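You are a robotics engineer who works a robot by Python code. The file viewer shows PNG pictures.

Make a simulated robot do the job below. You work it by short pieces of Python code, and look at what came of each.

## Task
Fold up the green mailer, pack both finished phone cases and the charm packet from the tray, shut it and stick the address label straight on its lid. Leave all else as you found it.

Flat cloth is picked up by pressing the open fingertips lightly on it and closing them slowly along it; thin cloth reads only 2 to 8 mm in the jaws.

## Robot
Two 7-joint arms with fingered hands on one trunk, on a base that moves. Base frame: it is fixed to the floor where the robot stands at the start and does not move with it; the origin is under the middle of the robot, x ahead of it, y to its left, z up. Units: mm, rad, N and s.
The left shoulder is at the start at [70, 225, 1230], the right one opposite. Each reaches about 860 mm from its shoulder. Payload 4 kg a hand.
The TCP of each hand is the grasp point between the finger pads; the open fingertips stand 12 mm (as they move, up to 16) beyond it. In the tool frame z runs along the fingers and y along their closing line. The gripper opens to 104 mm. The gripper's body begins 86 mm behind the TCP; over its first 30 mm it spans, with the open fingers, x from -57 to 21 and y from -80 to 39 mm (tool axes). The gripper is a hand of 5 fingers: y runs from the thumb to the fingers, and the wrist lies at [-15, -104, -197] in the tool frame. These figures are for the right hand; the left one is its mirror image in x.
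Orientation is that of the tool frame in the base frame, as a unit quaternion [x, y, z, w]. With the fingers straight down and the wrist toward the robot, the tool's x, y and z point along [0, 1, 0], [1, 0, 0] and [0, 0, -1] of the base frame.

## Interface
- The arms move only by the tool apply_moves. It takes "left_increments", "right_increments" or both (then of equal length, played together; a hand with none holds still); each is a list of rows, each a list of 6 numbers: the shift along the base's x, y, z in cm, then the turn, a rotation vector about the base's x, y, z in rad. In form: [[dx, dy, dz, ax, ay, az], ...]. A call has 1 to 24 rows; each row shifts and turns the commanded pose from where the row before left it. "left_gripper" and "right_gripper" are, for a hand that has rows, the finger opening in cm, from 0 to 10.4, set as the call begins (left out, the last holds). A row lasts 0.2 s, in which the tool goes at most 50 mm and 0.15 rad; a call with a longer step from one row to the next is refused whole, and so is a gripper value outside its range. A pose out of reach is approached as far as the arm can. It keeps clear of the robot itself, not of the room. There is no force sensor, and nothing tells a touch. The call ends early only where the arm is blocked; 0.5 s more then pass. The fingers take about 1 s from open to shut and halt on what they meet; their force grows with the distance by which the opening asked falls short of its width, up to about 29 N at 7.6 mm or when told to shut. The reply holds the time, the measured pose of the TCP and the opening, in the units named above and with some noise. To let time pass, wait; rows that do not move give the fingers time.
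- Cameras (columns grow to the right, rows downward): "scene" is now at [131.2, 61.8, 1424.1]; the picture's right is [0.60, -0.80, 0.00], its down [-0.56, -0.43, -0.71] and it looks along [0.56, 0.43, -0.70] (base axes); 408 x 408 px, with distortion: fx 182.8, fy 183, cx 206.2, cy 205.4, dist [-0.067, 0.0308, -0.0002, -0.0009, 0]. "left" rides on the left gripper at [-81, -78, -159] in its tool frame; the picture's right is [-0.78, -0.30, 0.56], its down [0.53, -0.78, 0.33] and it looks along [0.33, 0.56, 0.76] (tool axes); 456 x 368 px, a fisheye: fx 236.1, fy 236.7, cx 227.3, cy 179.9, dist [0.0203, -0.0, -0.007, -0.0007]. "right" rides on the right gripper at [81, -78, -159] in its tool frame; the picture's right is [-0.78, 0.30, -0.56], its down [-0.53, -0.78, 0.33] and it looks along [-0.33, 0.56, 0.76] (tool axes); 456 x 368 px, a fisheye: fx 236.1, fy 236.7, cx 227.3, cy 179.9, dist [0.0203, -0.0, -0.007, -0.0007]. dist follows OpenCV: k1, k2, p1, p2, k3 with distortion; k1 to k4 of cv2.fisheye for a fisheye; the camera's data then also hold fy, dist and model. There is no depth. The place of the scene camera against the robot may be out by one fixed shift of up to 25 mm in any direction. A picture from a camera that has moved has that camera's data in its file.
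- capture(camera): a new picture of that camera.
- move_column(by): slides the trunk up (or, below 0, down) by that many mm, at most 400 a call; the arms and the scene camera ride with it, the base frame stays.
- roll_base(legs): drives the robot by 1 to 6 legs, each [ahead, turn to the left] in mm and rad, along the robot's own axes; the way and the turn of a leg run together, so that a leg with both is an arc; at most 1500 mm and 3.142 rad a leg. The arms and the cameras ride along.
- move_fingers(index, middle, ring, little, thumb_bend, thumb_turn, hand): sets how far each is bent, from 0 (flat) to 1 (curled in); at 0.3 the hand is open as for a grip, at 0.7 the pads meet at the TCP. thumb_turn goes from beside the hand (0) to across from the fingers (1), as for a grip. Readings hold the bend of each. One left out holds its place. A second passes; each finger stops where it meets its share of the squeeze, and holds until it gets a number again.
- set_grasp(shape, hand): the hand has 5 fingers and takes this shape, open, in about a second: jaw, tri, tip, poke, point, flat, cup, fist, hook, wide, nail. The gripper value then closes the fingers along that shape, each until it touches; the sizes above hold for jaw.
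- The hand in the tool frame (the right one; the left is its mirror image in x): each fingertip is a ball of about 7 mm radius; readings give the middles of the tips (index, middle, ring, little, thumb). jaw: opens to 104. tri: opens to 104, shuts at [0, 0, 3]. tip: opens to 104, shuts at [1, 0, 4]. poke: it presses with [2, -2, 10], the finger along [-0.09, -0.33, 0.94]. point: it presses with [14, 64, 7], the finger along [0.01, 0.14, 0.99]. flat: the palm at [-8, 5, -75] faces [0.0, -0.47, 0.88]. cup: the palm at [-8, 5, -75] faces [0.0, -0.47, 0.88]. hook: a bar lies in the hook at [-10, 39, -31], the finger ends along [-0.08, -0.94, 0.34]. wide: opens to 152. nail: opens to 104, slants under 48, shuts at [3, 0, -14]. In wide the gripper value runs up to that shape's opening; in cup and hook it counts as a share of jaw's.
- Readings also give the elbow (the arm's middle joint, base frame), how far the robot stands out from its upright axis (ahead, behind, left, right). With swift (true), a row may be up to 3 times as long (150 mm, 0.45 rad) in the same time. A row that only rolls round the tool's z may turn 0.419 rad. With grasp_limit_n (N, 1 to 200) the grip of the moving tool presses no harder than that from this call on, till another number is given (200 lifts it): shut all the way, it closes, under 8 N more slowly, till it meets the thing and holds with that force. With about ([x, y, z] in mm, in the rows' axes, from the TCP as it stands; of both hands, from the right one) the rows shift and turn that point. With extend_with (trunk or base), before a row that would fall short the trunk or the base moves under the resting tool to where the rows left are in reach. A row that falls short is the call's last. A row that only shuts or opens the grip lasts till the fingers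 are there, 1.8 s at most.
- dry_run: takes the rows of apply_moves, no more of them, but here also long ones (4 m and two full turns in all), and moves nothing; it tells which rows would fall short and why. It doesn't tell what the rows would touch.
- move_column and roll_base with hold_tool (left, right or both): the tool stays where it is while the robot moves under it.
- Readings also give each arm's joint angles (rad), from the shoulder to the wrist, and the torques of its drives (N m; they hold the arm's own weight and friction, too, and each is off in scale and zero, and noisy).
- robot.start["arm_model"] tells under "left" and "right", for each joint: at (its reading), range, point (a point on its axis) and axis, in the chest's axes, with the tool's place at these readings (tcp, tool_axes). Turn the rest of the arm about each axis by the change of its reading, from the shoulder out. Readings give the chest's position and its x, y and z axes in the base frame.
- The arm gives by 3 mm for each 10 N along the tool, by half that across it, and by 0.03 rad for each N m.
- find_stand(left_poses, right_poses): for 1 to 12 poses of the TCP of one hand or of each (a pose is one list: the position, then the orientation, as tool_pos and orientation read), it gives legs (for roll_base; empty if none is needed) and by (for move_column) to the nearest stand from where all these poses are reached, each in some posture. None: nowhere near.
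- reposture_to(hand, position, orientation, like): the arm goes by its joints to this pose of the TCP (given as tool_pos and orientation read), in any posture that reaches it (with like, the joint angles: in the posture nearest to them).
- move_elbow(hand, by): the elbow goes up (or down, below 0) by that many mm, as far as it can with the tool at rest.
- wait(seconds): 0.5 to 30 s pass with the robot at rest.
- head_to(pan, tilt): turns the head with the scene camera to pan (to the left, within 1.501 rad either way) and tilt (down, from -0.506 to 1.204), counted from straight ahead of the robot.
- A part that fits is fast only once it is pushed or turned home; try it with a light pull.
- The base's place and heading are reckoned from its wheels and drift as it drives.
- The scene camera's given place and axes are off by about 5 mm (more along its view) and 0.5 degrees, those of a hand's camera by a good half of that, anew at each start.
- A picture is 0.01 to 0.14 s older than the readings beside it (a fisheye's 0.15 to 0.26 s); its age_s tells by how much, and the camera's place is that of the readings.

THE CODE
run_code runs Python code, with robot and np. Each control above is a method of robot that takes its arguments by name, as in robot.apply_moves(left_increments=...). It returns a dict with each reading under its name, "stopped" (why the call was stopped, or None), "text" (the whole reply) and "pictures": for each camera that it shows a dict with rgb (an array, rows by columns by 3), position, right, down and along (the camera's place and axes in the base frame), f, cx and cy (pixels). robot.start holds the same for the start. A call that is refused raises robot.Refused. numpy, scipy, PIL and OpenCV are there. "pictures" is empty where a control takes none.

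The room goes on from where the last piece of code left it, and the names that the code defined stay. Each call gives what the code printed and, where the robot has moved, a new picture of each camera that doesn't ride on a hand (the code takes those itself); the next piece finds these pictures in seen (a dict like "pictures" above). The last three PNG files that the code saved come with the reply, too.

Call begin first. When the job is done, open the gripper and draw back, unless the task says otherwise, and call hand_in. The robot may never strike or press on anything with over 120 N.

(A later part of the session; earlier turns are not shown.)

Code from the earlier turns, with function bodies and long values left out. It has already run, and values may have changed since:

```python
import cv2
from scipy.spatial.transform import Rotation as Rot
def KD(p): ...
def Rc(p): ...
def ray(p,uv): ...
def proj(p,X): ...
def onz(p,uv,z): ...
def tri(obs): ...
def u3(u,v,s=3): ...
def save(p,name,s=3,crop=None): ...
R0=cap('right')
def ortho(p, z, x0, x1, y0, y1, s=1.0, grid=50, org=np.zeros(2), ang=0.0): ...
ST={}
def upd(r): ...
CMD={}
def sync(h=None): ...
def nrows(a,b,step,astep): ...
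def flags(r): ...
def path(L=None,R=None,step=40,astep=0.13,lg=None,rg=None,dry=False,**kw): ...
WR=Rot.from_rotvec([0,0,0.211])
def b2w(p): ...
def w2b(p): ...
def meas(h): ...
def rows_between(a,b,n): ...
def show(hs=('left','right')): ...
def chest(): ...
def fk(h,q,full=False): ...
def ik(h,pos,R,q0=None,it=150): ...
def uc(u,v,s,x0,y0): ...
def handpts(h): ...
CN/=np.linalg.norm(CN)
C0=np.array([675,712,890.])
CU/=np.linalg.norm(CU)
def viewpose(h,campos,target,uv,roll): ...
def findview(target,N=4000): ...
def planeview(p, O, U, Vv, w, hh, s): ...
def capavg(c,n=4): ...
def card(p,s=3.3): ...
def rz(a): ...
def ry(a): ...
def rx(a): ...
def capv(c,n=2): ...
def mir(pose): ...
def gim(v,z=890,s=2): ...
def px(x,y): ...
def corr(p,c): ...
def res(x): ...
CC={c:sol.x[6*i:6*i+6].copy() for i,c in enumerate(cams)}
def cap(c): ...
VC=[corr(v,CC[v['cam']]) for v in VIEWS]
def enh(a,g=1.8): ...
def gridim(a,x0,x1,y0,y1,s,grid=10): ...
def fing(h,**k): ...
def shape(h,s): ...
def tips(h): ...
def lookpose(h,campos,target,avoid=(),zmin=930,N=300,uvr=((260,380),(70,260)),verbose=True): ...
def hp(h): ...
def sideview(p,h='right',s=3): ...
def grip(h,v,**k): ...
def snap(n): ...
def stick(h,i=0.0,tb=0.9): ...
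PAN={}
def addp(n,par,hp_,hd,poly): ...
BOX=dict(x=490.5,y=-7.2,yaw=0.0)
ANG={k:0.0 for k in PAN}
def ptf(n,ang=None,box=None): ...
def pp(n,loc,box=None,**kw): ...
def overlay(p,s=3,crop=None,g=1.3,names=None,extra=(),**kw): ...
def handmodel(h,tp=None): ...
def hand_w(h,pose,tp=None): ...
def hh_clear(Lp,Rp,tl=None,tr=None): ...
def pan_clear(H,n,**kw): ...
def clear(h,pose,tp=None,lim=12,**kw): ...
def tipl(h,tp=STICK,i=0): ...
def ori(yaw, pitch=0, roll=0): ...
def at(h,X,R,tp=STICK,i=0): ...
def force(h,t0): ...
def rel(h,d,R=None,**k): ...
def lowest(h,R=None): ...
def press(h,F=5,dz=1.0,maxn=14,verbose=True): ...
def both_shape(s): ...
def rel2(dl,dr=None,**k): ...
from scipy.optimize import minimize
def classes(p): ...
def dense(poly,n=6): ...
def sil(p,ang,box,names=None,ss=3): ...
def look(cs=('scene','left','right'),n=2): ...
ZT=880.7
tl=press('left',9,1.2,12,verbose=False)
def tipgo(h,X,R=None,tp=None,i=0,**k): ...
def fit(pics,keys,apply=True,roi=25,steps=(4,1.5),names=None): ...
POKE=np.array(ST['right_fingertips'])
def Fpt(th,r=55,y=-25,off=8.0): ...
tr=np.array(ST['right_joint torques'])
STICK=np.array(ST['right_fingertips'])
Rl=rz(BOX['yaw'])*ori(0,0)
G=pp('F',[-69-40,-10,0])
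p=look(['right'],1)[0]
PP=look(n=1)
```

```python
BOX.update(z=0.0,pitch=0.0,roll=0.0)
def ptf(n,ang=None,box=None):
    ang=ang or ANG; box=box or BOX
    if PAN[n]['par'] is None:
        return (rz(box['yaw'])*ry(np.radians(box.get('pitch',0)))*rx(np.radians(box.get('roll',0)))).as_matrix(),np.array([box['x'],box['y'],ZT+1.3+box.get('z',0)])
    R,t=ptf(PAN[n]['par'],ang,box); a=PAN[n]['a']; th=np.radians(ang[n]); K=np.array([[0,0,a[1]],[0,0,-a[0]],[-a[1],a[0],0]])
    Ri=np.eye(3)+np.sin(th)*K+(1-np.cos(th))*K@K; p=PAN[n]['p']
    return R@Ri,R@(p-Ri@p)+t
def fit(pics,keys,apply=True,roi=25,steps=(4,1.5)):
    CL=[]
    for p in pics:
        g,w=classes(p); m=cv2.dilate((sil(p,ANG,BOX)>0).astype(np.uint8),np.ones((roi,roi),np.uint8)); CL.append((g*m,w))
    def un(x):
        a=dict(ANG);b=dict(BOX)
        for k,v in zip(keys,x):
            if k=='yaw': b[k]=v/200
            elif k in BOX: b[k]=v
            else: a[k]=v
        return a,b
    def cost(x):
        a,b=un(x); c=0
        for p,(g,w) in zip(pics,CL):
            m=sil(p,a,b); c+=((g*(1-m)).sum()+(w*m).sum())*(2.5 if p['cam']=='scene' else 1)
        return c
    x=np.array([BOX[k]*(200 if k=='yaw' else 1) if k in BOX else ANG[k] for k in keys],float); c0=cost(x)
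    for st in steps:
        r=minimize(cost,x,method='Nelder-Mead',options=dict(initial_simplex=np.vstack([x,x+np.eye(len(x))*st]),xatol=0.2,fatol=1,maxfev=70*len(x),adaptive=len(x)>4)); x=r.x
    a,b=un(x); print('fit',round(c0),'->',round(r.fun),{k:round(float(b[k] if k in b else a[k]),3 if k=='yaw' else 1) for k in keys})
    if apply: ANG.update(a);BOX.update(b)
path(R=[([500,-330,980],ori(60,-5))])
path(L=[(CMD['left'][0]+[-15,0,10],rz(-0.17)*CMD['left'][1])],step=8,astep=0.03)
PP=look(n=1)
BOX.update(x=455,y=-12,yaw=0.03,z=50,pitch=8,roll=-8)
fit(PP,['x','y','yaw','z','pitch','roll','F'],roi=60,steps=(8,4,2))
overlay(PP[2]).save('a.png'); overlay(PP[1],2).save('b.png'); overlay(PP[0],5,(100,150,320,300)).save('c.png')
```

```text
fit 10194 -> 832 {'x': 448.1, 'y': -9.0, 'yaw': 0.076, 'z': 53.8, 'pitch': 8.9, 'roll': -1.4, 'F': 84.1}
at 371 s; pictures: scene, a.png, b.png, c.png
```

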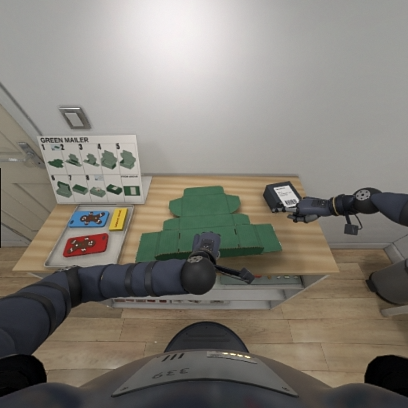

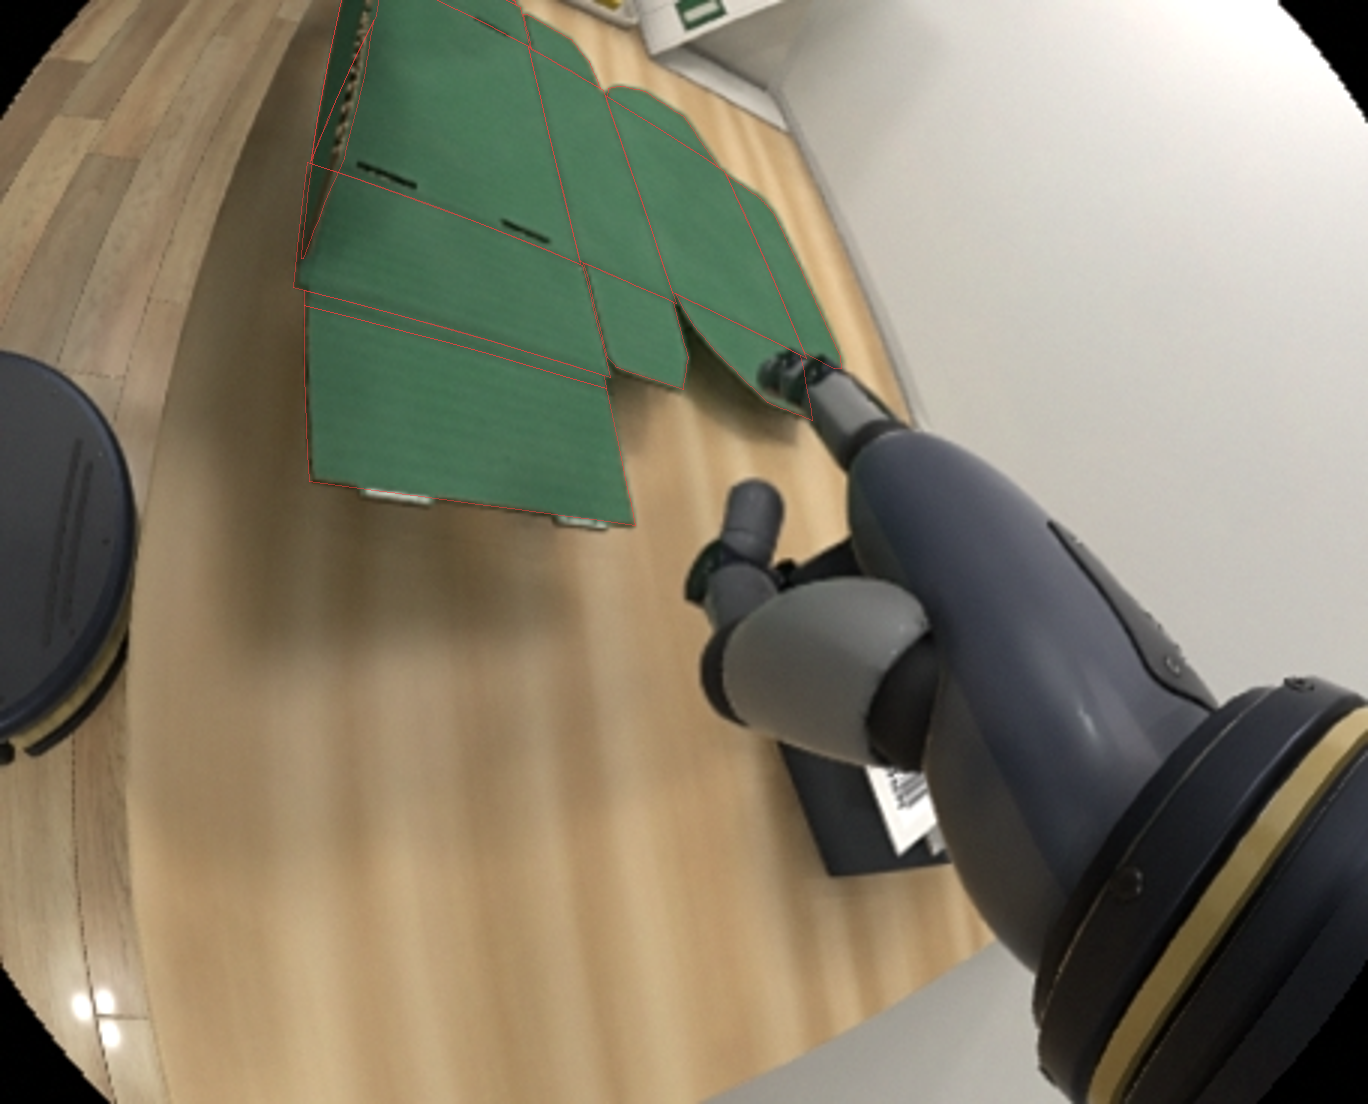

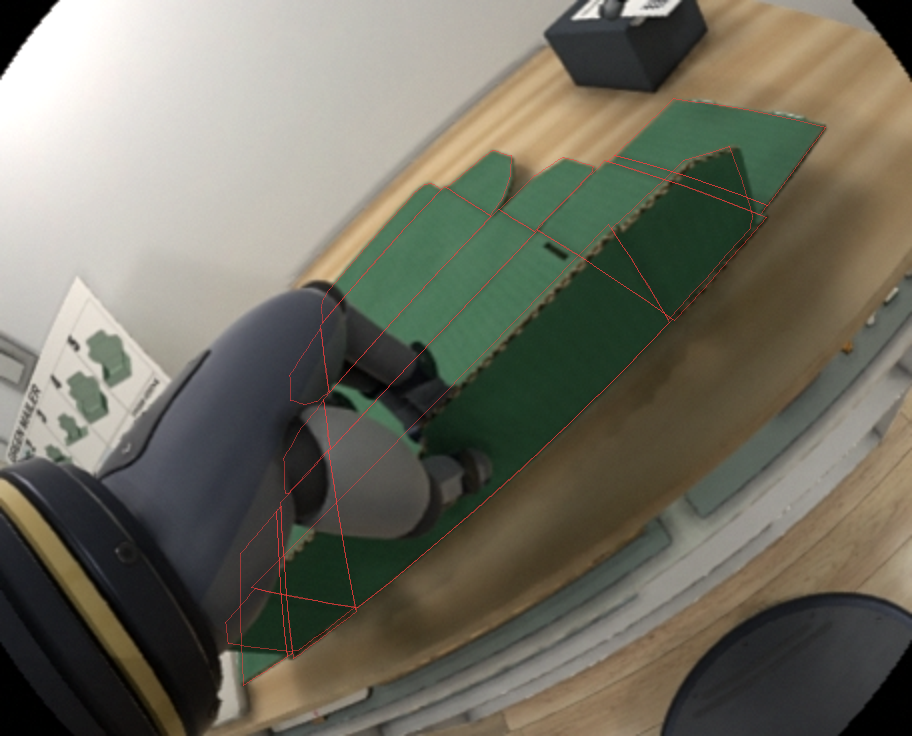

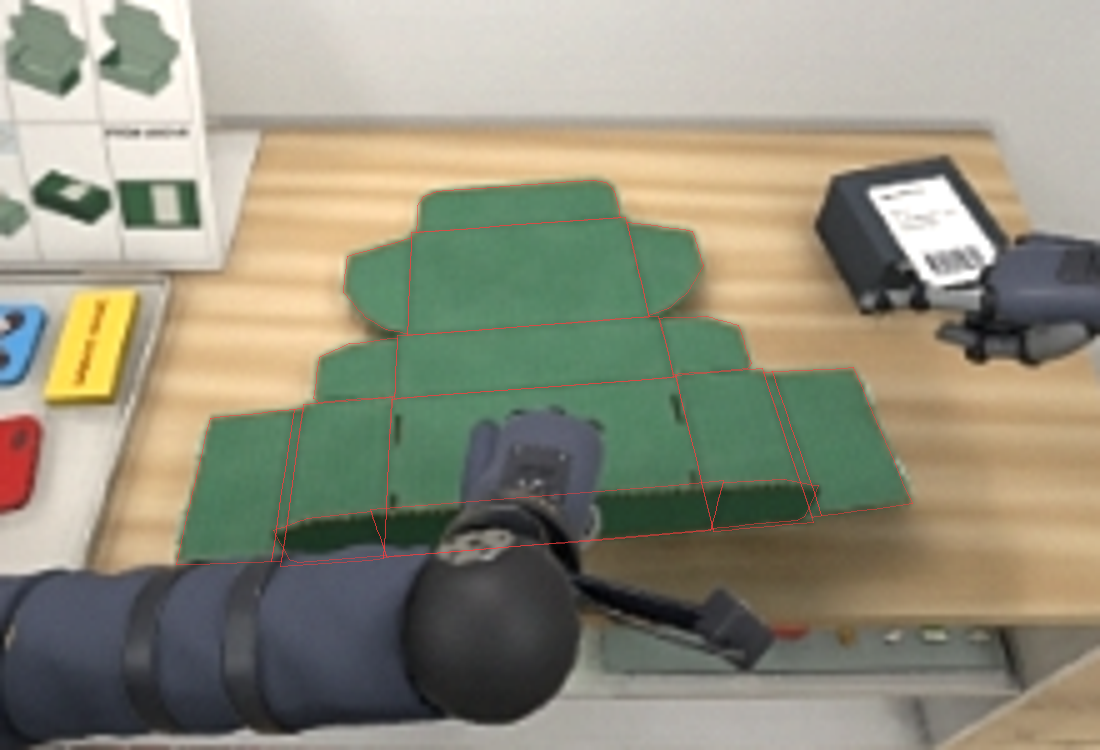

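```python
R0w=dict(R0); R0w['position']=b2w(R0['position'])
for k in('right','down','along'): R0w[k]=WR.inv().apply(R0[k])
R0w=corr(R0w,CC['right'])
Sd=VC[12]
save(R0w,'a.png',8,(70,30,180,140)); save(Sd,'b.png',16,(255,172,315,222))
print(onz(R0w,[u3(245,338),u3(437,380)],ZT))
```

```text
[[ 622.781 -301.795  880.7  ]
 [ 650.593 -415.791  880.7  ]]
at 371 s; pictures: a.png, b.png
```

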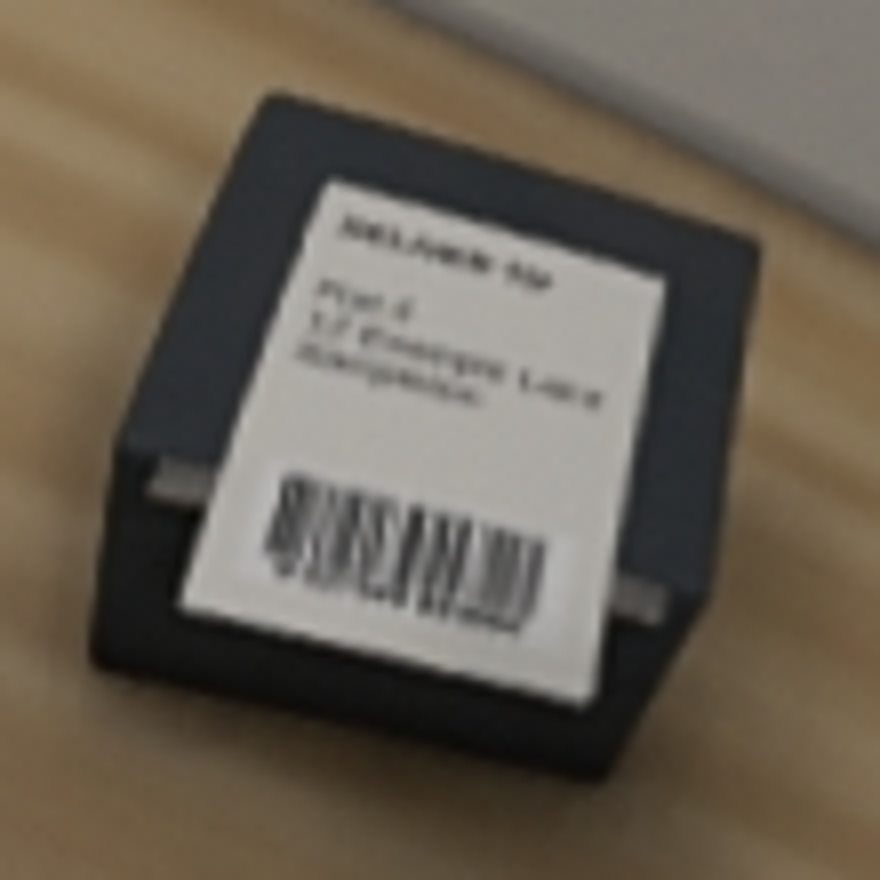

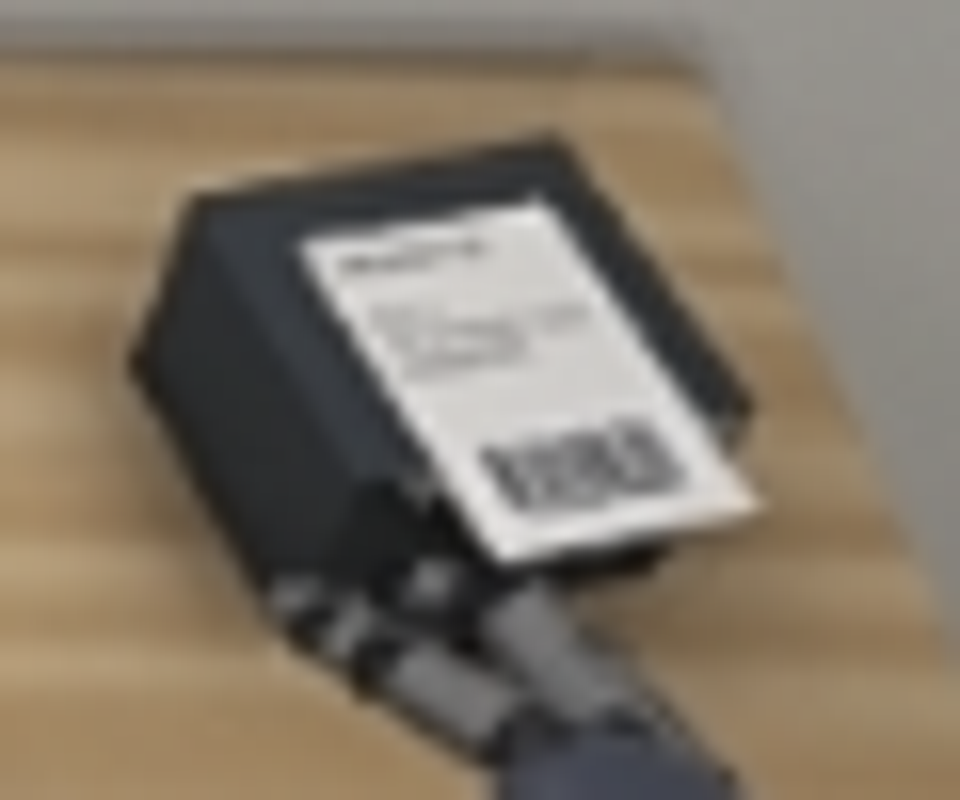

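```python
A=lambda u,v:uc(u,v,8,70,30); B=lambda u,v:uc(u,v,16,255,172)
for n,a,b in[('lab TL',(331,180),(298,240)),('lab TR',(666,280),(545,200)),('lab BR',(592,708),(765,508)),('lab BL',(180,606),(505,562)),('d TL',(268,88),(192,195)),('d TR',(765,243),(556,132)),('d FR',(712,595),(755,410))]:
    print(n,tri([(R0w,A(*a)),(Sd,B(*b))]))
def disp_clear(H):
    c=np.array([686,-346.]); a=0.235; d=H[:,:2]-c; u=d@[np.cos(a),np.sin(a)]; v=d@[-np.sin(a),np.cos(a)]
    e=np.stack([np.maximum(0,np.maximum(u-55,-85-u)),np.maximum(0,np.abs(v)-60),np.maximum(0,H[:,2]-965)],1)
    return (np.linalg.norm(e,axis=1)-H[:,3]).min()
flat=dict(x=445,y=-9,yaw=0.02)
for yaw in(60,70,80):
  for pit in(0,8):
    ps=at('right',pp('lid',[195,-122,7],box=flat),ori(yaw,pit),STICK); q,e,ea,pts=ik('right',*ps)
    print(yaw,pit,clear('right',ps,box=flat),round(disp_clear(hand_w('right',ps))),q,round(e,1))
```

```text
lab TL (array([ 711.693, -302.022,  948.712]), [0.2, 0.2])
lab TR (array([ 728.356, -377.524,  949.097]), [0.4, 0.4])
lab BR (array([ 614.353, -404.232,  948.827]), [0.5, 0.5])
lab BL (array([ 594.896, -328.39 ,  951.359]), [0.2, 0.2])
d TL (array([ 729.959, -275.744,  948.613]), [0.6, 0.6])
d TR (array([ 762.903, -392.842,  943.307]), [0.6, 0.6])
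d FR (array([ 654.797, -416.989,  943.653]), [1.0, 1.0])
60 0 {'DR': (-5.1, 6), 'table': (1.3, 9)} 16 [ 0.75   0.535 -0.928  0.961  1.492 -0.881 -1.034] 0.0
60 8 {'DR': (-5.6, 7), 'table': (1.3, 9)} 37 [ 0.855  0.545 -1.084  0.996  1.412 -0.934 -0.845] 0.0
70 0 {'DR': (-4.9, 6), 'table': (1.3, 9)} 8 [ 0.827  0.408 -0.82   0.684  1.516 -1.056 -1.369] 0.0
70 8 {'DR': (-5.8, 7), 'table': (1.3, 9)} 32 [ 0.9    0.439 -1.001  0.768  1.465 -1.058 -1.175] 0.0
80 0 {'DR': (-4.7, 6), 'table': (1.3, 9)} 5 [ 1.072  0.16  -0.724  0.055  1.506 -1.189 -1.87 ] 15.1
80 8 {'DR': (-6.1, 7), 'table': (1.3, 9)} 29 [ 1.007  0.267 -0.914  0.381  1.465 -1.175 -1.55 ] 0.0
at 371 s; pictures: none, as the robot has not moved
```

```python
path(L=[(CMD['left'][0]+[5,0,30],rz(-0.05)*CMD['left'][1])],step=8,astep=0.03)
Rr=ori(65,7)
tipgo('right',[[612,-222,960],[618,-205,893]],Rr,step=25)
PP=look(n=1); BOX.update(z=78,pitch=13,yaw=0.03); fit(PP,['x','y','yaw','z','pitch','roll'],roi=40,steps=(5,2))
print(pp('DR',PAN['DR']['poly']).round())
overlay(PP[2]).save('a.png')
```

```text
STOPPED: stopped in row 7 (right hand): the arm was blocked; the commanded pose is now the measured one
!! ['stopped in row 7 (right hand): the arm was blocked; the commanded pose is now the measured one']
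fit 4369 -> 733 {'x': 448.6, 'y': -15.6, 'yaw': 0.016, 'z': 79.0, 'pitch': 13.4, 'roll': -1.1}
[[ 586. -115.  931.]
 [ 592. -132.  930.]
 [ 609. -151.  926.]
 [ 642. -172.  919.]
 [ 689. -171.  908.]
 [ 707. -113.  902.]]
at 375 s; pictures: scene, a.png
```

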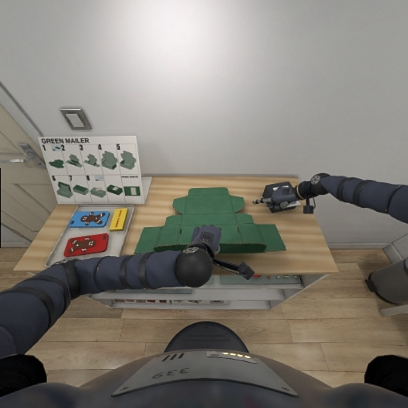

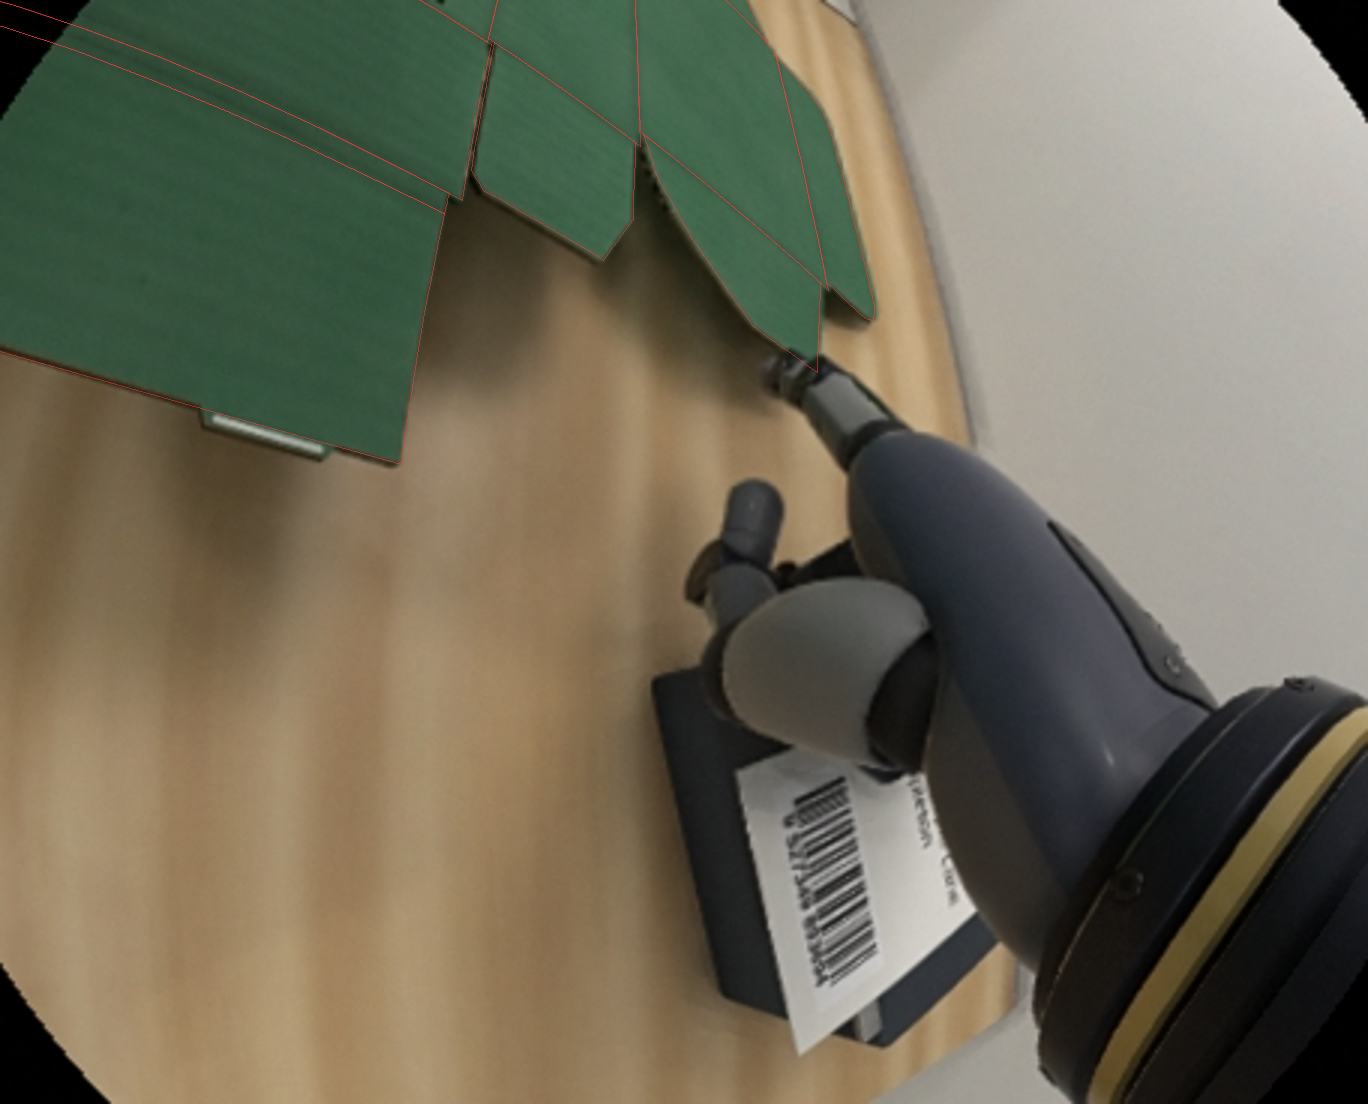

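```python
print(ST['text'][:1500]); show(); print(tips('right'), disp_clear(hand_w('right',meas('right'))))
rel('right',[-10,0,50],step=15)
PP=look(n=1)
LAB0=np.array([[711.7,-302,949],[728.4,-377.5,949],[614.4,-404.2,949],[594.9,-328.4,950]])
DISP0=np.array([[622.8,-301.8,ZT],[650.6,-415.8,ZT]])
overlay(PP[2],extra=np.r_[LAB0,DISP0]).save('a.png'); overlay(PP[1],3,extra=np.r_[LAB0,DISP0]).save('b.png')
```

```text
t: 374.7
left_tool_pos: [444.7, 465.1, 1017.4]
left_orientation: [0.708, 0.703, 0.049, 0.05]
left_opening: 0.0
left_shape: jaw
left_bend: [0.7, 0.71, 0.72, 0.72, 0.71, 1.0]
left_fingertips: [[-6.7, 7.1, 3.5], [11.9, 3.5, 3.7], [26.6, 0.2, 0.5], [42.1, 1.1, -12.8], [-0.5, -5.5, 4.1]]
left_joint angles: [0.632, 0.356, -1.372, 2.204, -0.04, -1.677, 1.216]
left_joint torques: [9.2, -1.41, 4.66, 4.62, -0.99, 0.31, 0.02]
left_elbow: [254.1, 774.0, 1112.4]
right_tool_pos: [715.2, 239.2, 922.2]
right_orientation: [0.127, 0.991, -0.035, 0.035]
right_opening: 45.5
right_shape: fingers
right_bend: [0.0, 1.0, 1.0, 1.0, 1.0, 0.93]
right_fingertips: [[12.6, 95.7, -25.2], [-7.9, -7.0, -58.0], [-25.3, -11.6, -70.0], [-37.4, -10.5, -66.9], [10.6, 36.1, -34.5]]
right_joint angles: [1.288, 0.782, -1.909, 1.086, 2.279, -0.621, -1.267]
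right_joint torques: [9.63, -1.07, 2.71, -1.57, -0.1, 0.67, -0.1]
right_elbow: [459.7, 34.2, 1291.1]
trunk travel left (down, up): [-861.0, 79.0]
robot x, y, heading: [65.1, 408.1, 0.209]
stands out: [662.0, 270.0, 389.0, 516.0]
chest position: [62.5, 404.8, 1366.2]
chest axes: [[0.978, 0.2087, 0.0031], [-0.2087, 0.978, -0.0003], [-0.003, -0.0003, 1.0]]
head pan, tilt: [0.0, 0.902]
left pos [ 382.8  -23.7 1017.4] err [-2.4  0.5  0.7] rerr [-0.001 -0.     0.002] open 0.0 q [0.632, 0.356, -1.372, 2.204, -0.04, -1.677, 1.216] elb [ 261.  318. 1112.]
right pos [ 600.  -301.2  922.2] err [-0.2  0.1  0.2] rerr [ 0.002  0.006 -0.   ] open 45.5 q [1.288, 0.782, -1.909, 1.086, 2.279, -0.621, -1.267] elb [ 307. -448. 1291.]
[[ 630.819 -208.143  940.507]
 [ 601.428 -305.834  980.957]
 [ 614.359 -316.617  994.537]
 [ 625.777 -321.307  992.332]
 [ 605.353 -261.292  953.52 ]] -8.0
at 376 s; pictures: scene, a.png, b.png
```

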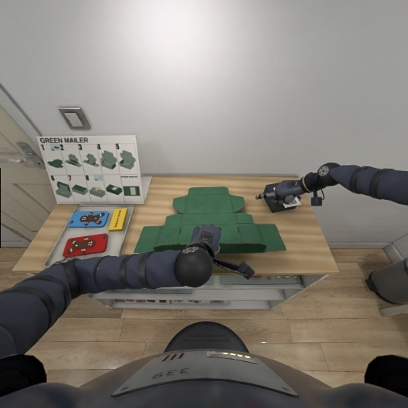

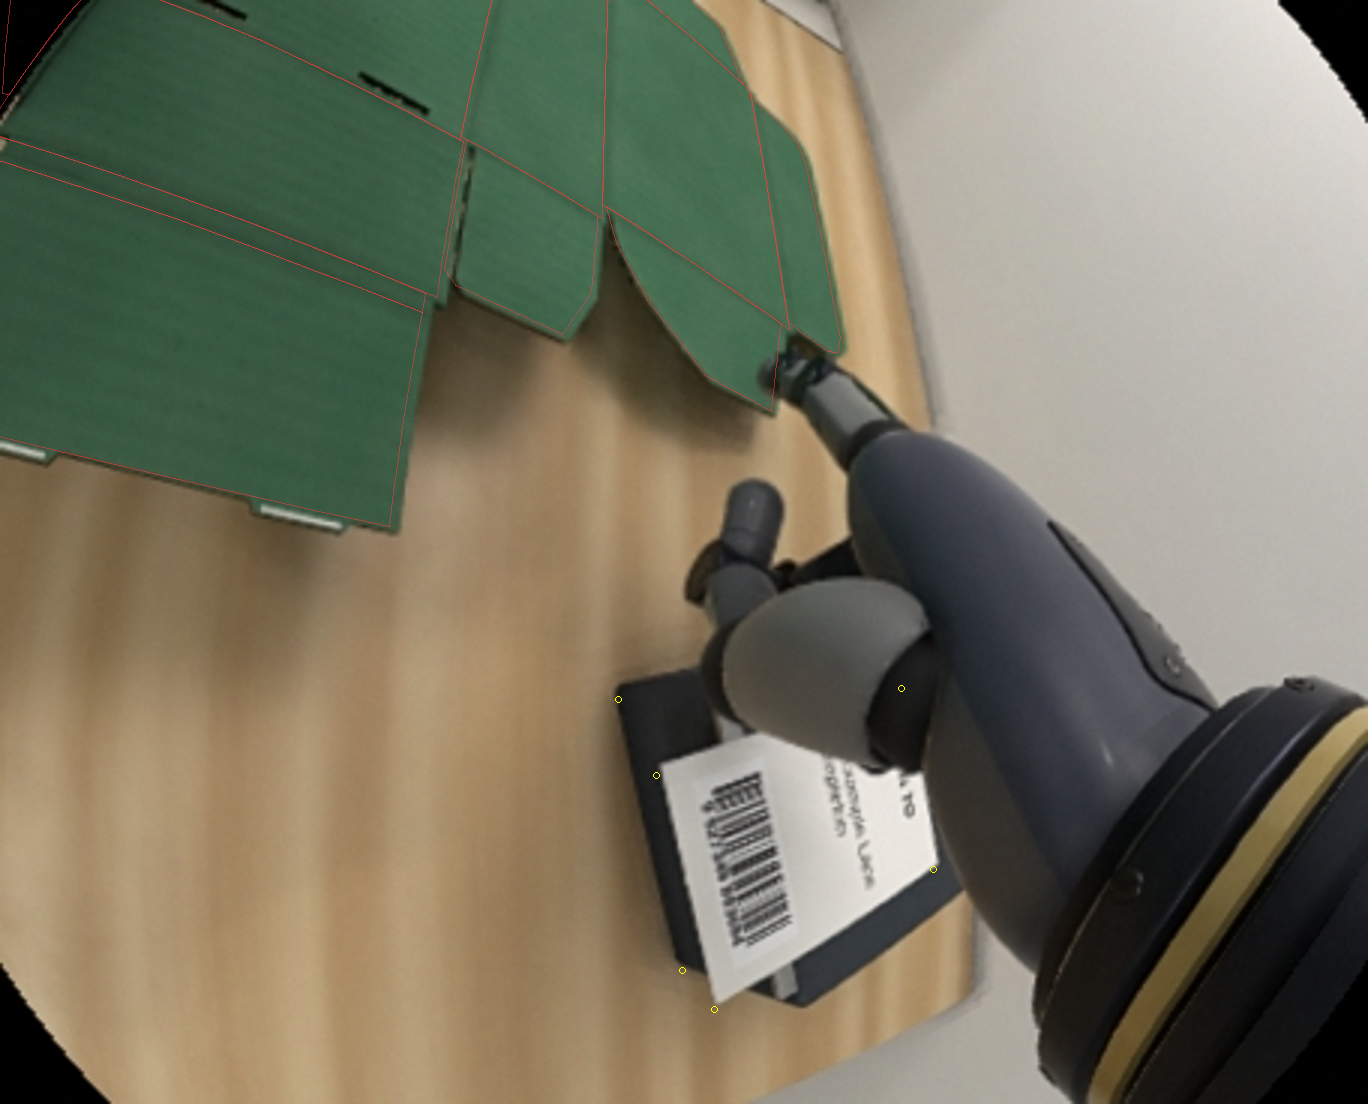

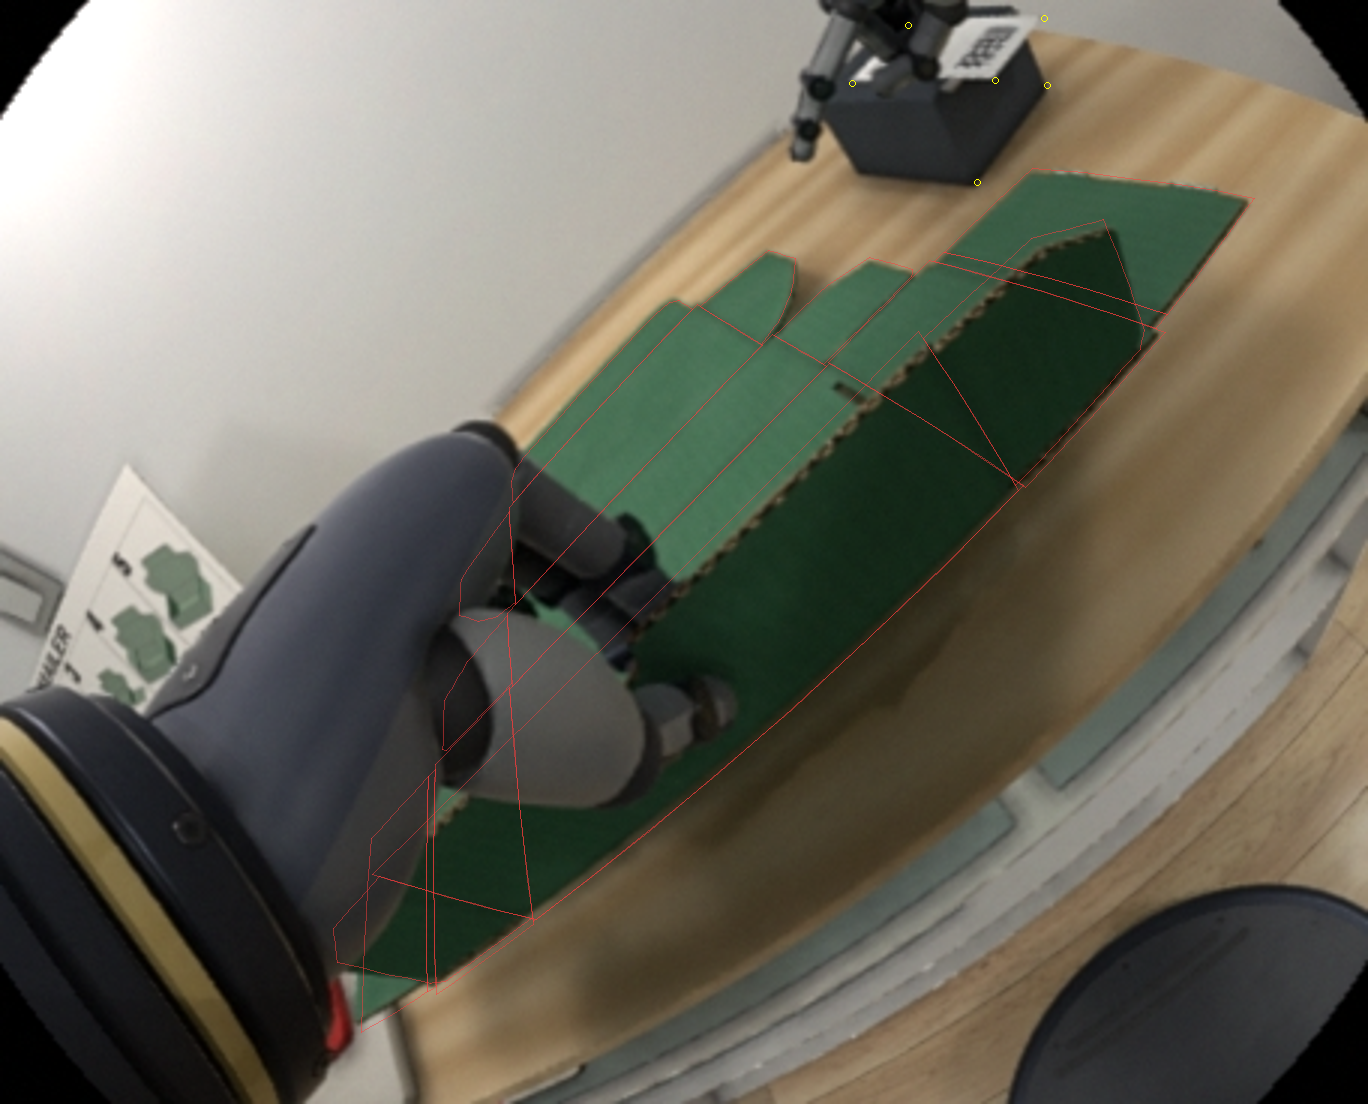

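```python
def box_clear(H,lo,hi):
    e=np.maximum(0,np.maximum(np.array(lo)-H[:,:3],H[:,:3]-np.array(hi))); return (np.linalg.norm(e,axis=1)-H[:,3]).min()
def disp_clear(H):
    c=np.array([689.5,-346.5]); a=0.232; d=H[:,:2]-c; u=d@[np.cos(a),np.sin(a)]; v=d@[-np.sin(a),np.cos(a)]
    Q=np.c_[u,v,H[:,2],H[:,3]]
    return min(box_clear(Q,[-56,-61,800],[58,61,951]),box_clear(Q,[-89,-41,944],[0,41,953]))
def card_clear(H):
    d=H[:,:3]-C0; Q=np.c_[d@CU,-d[:,1],d@CN,H[:,3]]
    return box_clear(Q,[-15,0,-200],[312,425,0])
def static_clear(h,pose,tp=None):
    H=hand_w(h,pose,tp)
    return dict(disp=disp_clear(H),card=card_clear(H),tray=box_clear(H,[365,325,800],[672,612,ZT+32]),table=box_clear(H,[354,-490,0],[870,712,ZT]),wall=(858-H[:,0]-H[:,3]).min())
LIM=dict(disp=6,card=8,tray=4,table=-7,wall=10,hh=6)
_path=path
def check(L=None,R=None,lim={}):
    lm={**LIM,**lim}; W={'left':L,'right':R}; hs=[h for h in W if W[h] is not None]; cur=dict(CMD); worst={}
    for i in range(len(W[hs[0]])):
        tg={h:(np.array(W[h][i][0],float),W[h][i][1] if W[h][i][1] is not None else cur[h][1]) for h in hs}
        n=max(nrows(cur[h],tg[h],12,0.08) for h in hs)
        for k in range(1,n+1):
            P=dict(cur)
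            for h in hs:
                P[h]=(cur[h][0]+(tg[h][0]-cur[h][0])*k/n,Rot.from_rotvec((tg[h][1]*cur[h][1].inv()).as_rotvec()*k/n)*cur[h][1])
                for o,c in static_clear(h,P[h]).items():
                    if c<lm[o] and c<worst.get((h,o),(1e9,))[0]: worst[h,o]=(round(c,1),i,k,n)
            c=hh_clear(P['left'],P['right'])
            if c<lm['hh'] and c<worst.get('hh',(1e9,))[0]: worst['hh']=(round(c,1),i,k,n)
        cur.update(tg)
    return worst
class Guard(Exception): pass
def path(L=None,R=None,lim={},**k):
    w=check(L,R,lim)
    if w: raise Guard(str(w))
    ok=_path(L=L,R=R,**k)
    if ok is False: raise Guard('move ended short')
    return ok
path(L=[(CMD['left'][0]+[-3,50,0],None)],step=8)
tipgo('right',[[612,-160,990]],Rr)
PP=look(n=1); BOX['y']+=45; fit(PP,['x','y','yaw','z','pitch','roll'],roi=50,steps=(6,2))
print(pp('DR',PAN['DR']['poly']).round()); print(pp('BR',PAN['BR']['poly']).round());print(pp('IR',PAN['IR']['poly']).round())
overlay(PP[0],5,(100,150,320,300)).save('c.png')
```

```text
fit 35549 -> 664 {'x': 452.3, 'y': -26.3, 'yaw': 0.018, 'z': 3.2, 'pitch': 0.1, 'roll': -0.2}
[[ 593. -125.  885.]
 [ 599. -143.  885.]
 [ 617. -161.  885.]
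 [ 651. -183.  885.]
 [ 699. -182.  885.]
 [ 718. -123.  885.]]
[[ 526. -135.  885.]
 [ 527. -194.  886.]
 [ 531. -198.  886.]
 [ 574. -197.  885.]
 [ 587. -173.  885.]
 [ 589. -133.  885.]]
[[ 390. -215.  886.]
 [ 522. -213.  886.]
 [ 520. -278.  886.]
 [ 393. -280.  886.]]
at 380 s; pictures: scene, c.png
```

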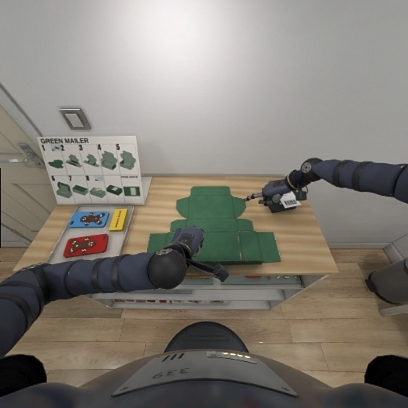

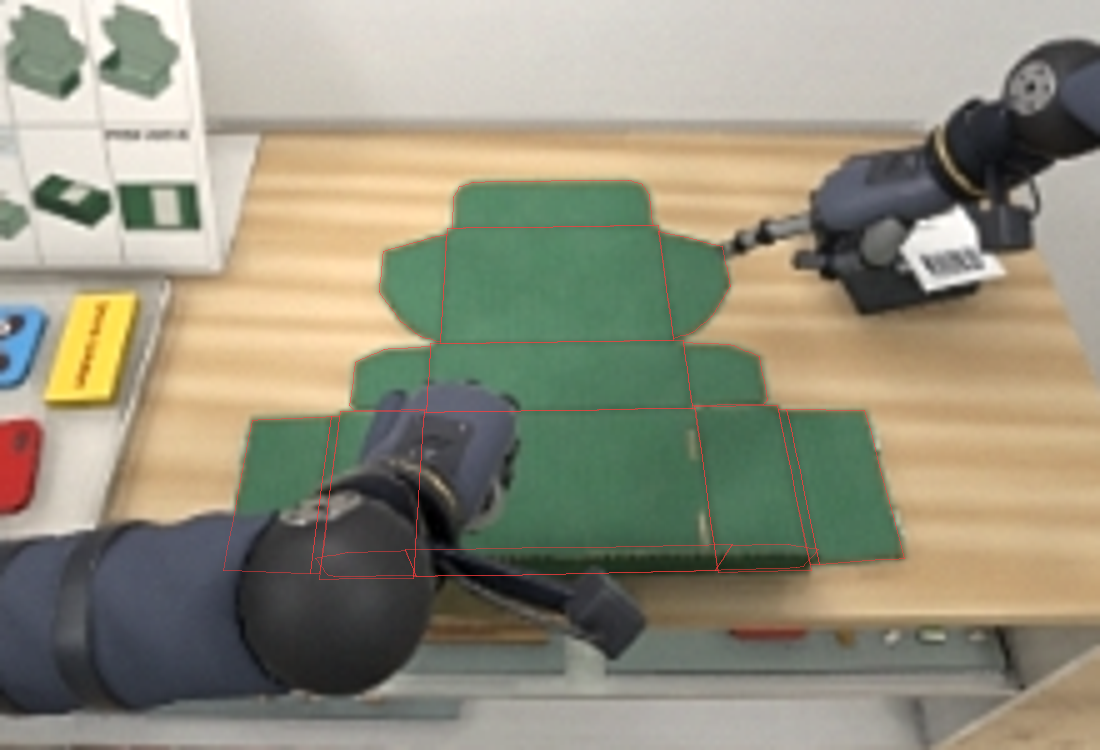

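```python
BOX.update(z=0,pitch=0,roll=0); ANG['F']=88
path(L=[([385,-10,1030],ori(0,0))],lg=5.0)
PP=look(n=1); fit(PP,['x','y','yaw','F'])
overlay(PP[1]).save('a.png')
Rl=rz(BOX['yaw']-0.12)*ori(0,0); G=pp('F',[-69-27,0,0]); print(G,clear('left',(G,Rl)))
path(L=[(G+[0,0,60],Rl),(G,Rl)],step=20)
grip('left',0,grasp_limit_n=8); upd(robot.wait(seconds=0.7)); print(ST['left_opening'],ST['left_fingertips'])
p=cap('left'); overlay(p).save('b.png')
```

```text
fit 1939 -> 956 {'x': 453.8, 'y': -26.2, 'yaw': 0.016, 'F': 79.6}
[379.938 -27.384 908.554] {}
0.1 [[-6.1, 6.9, 4.3], [11.5, 5.7, 4.2], [28.0, 4.1, 0.2], [41.9, 3.7, -12.2], [-0.3, -6.4, 2.5]]
at 386 s; pictures: scene, a.png, b.png
```

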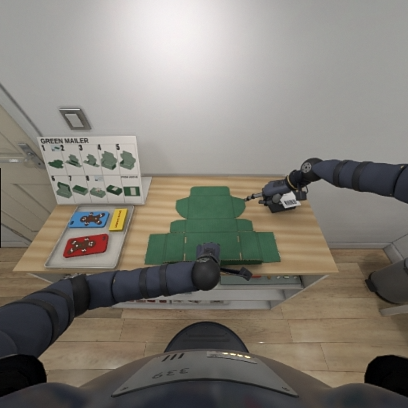

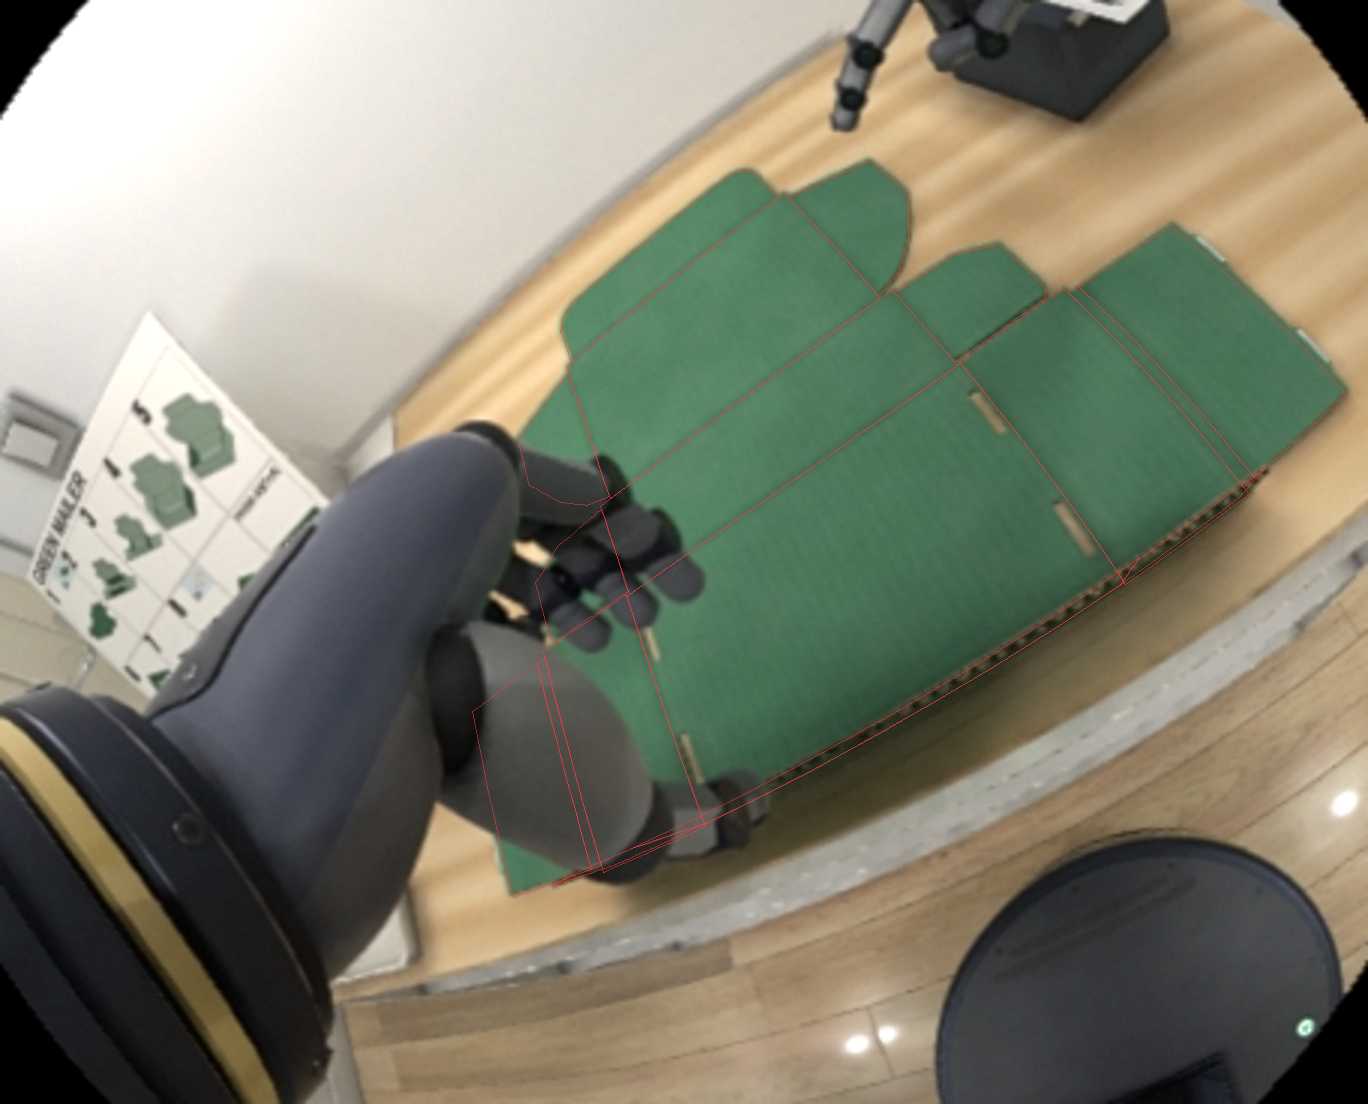

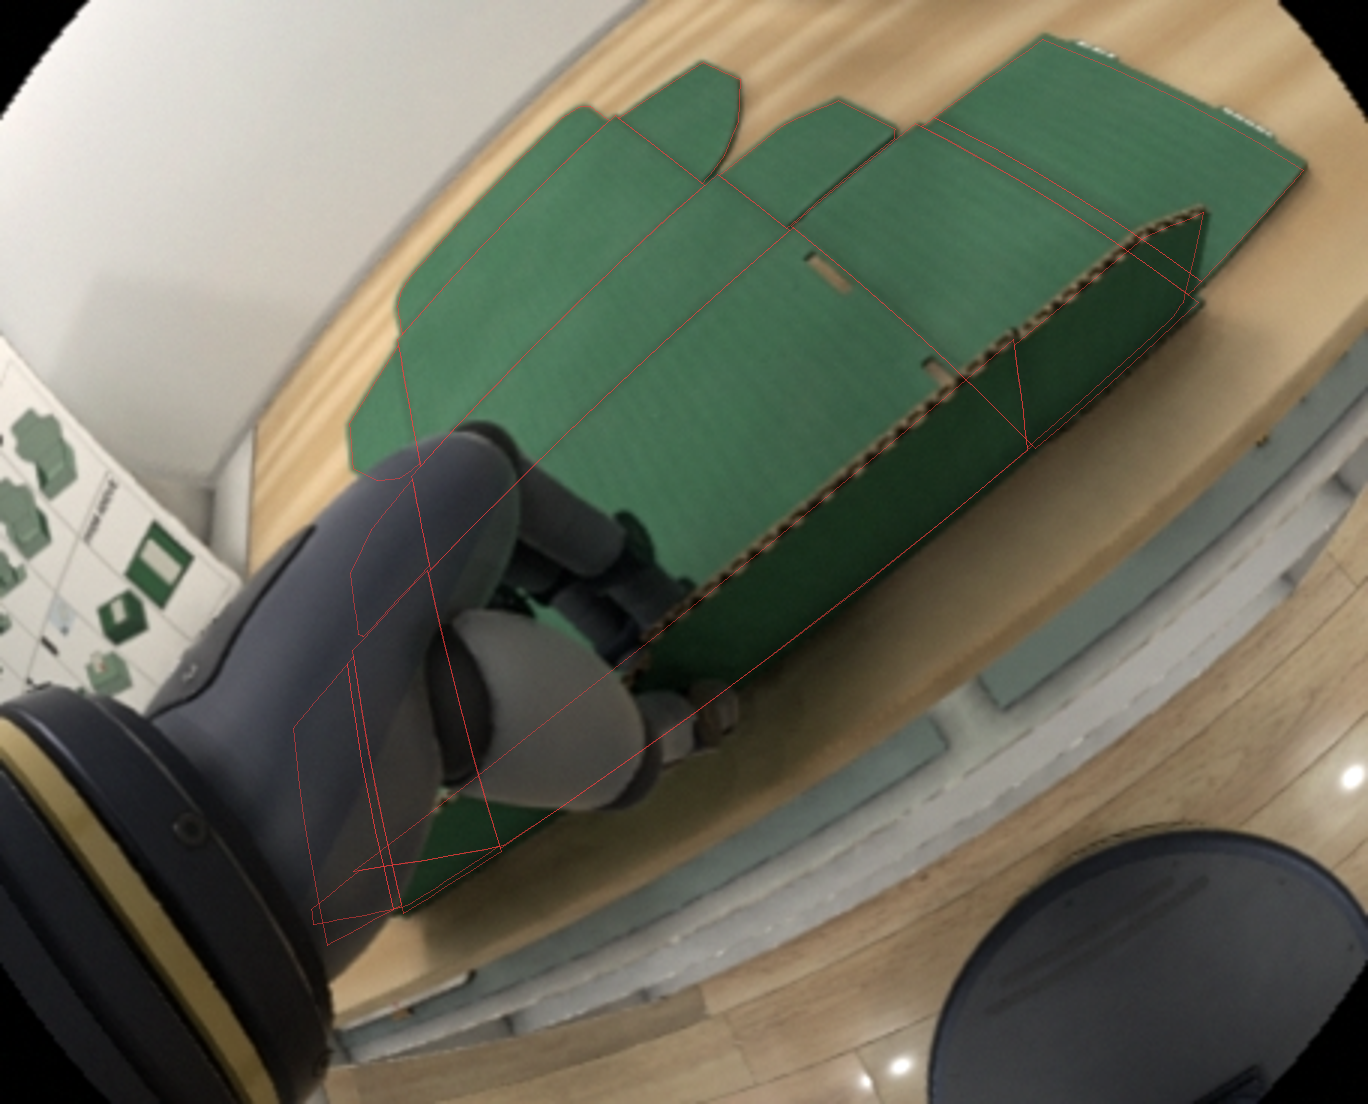

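```python
rel('left',[0,0,3]); rel('left',[-4,62,0],step=8); rel('left',[0,0,-3])
PP=look(n=1); BOX['y']+=55; fit(PP,['x','y','yaw','F'],roi=60,steps=(6,2))
overlay(PP[1]).save('a.png'); print(ST['left_fingertips'])
```

```text
fit 8748 -> 1484 {'x': 447.6, 'y': 39.9, 'yaw': 0.064, 'F': 84.8}
[[-5.7, 8.5, 4.6], [11.5, 5.7, 4.2], [28.0, 2.6, 0.9], [41.9, 3.7, -12.2], [0.0, -7.5, 3.5]]
at 390 s; pictures: scene, a.png
```

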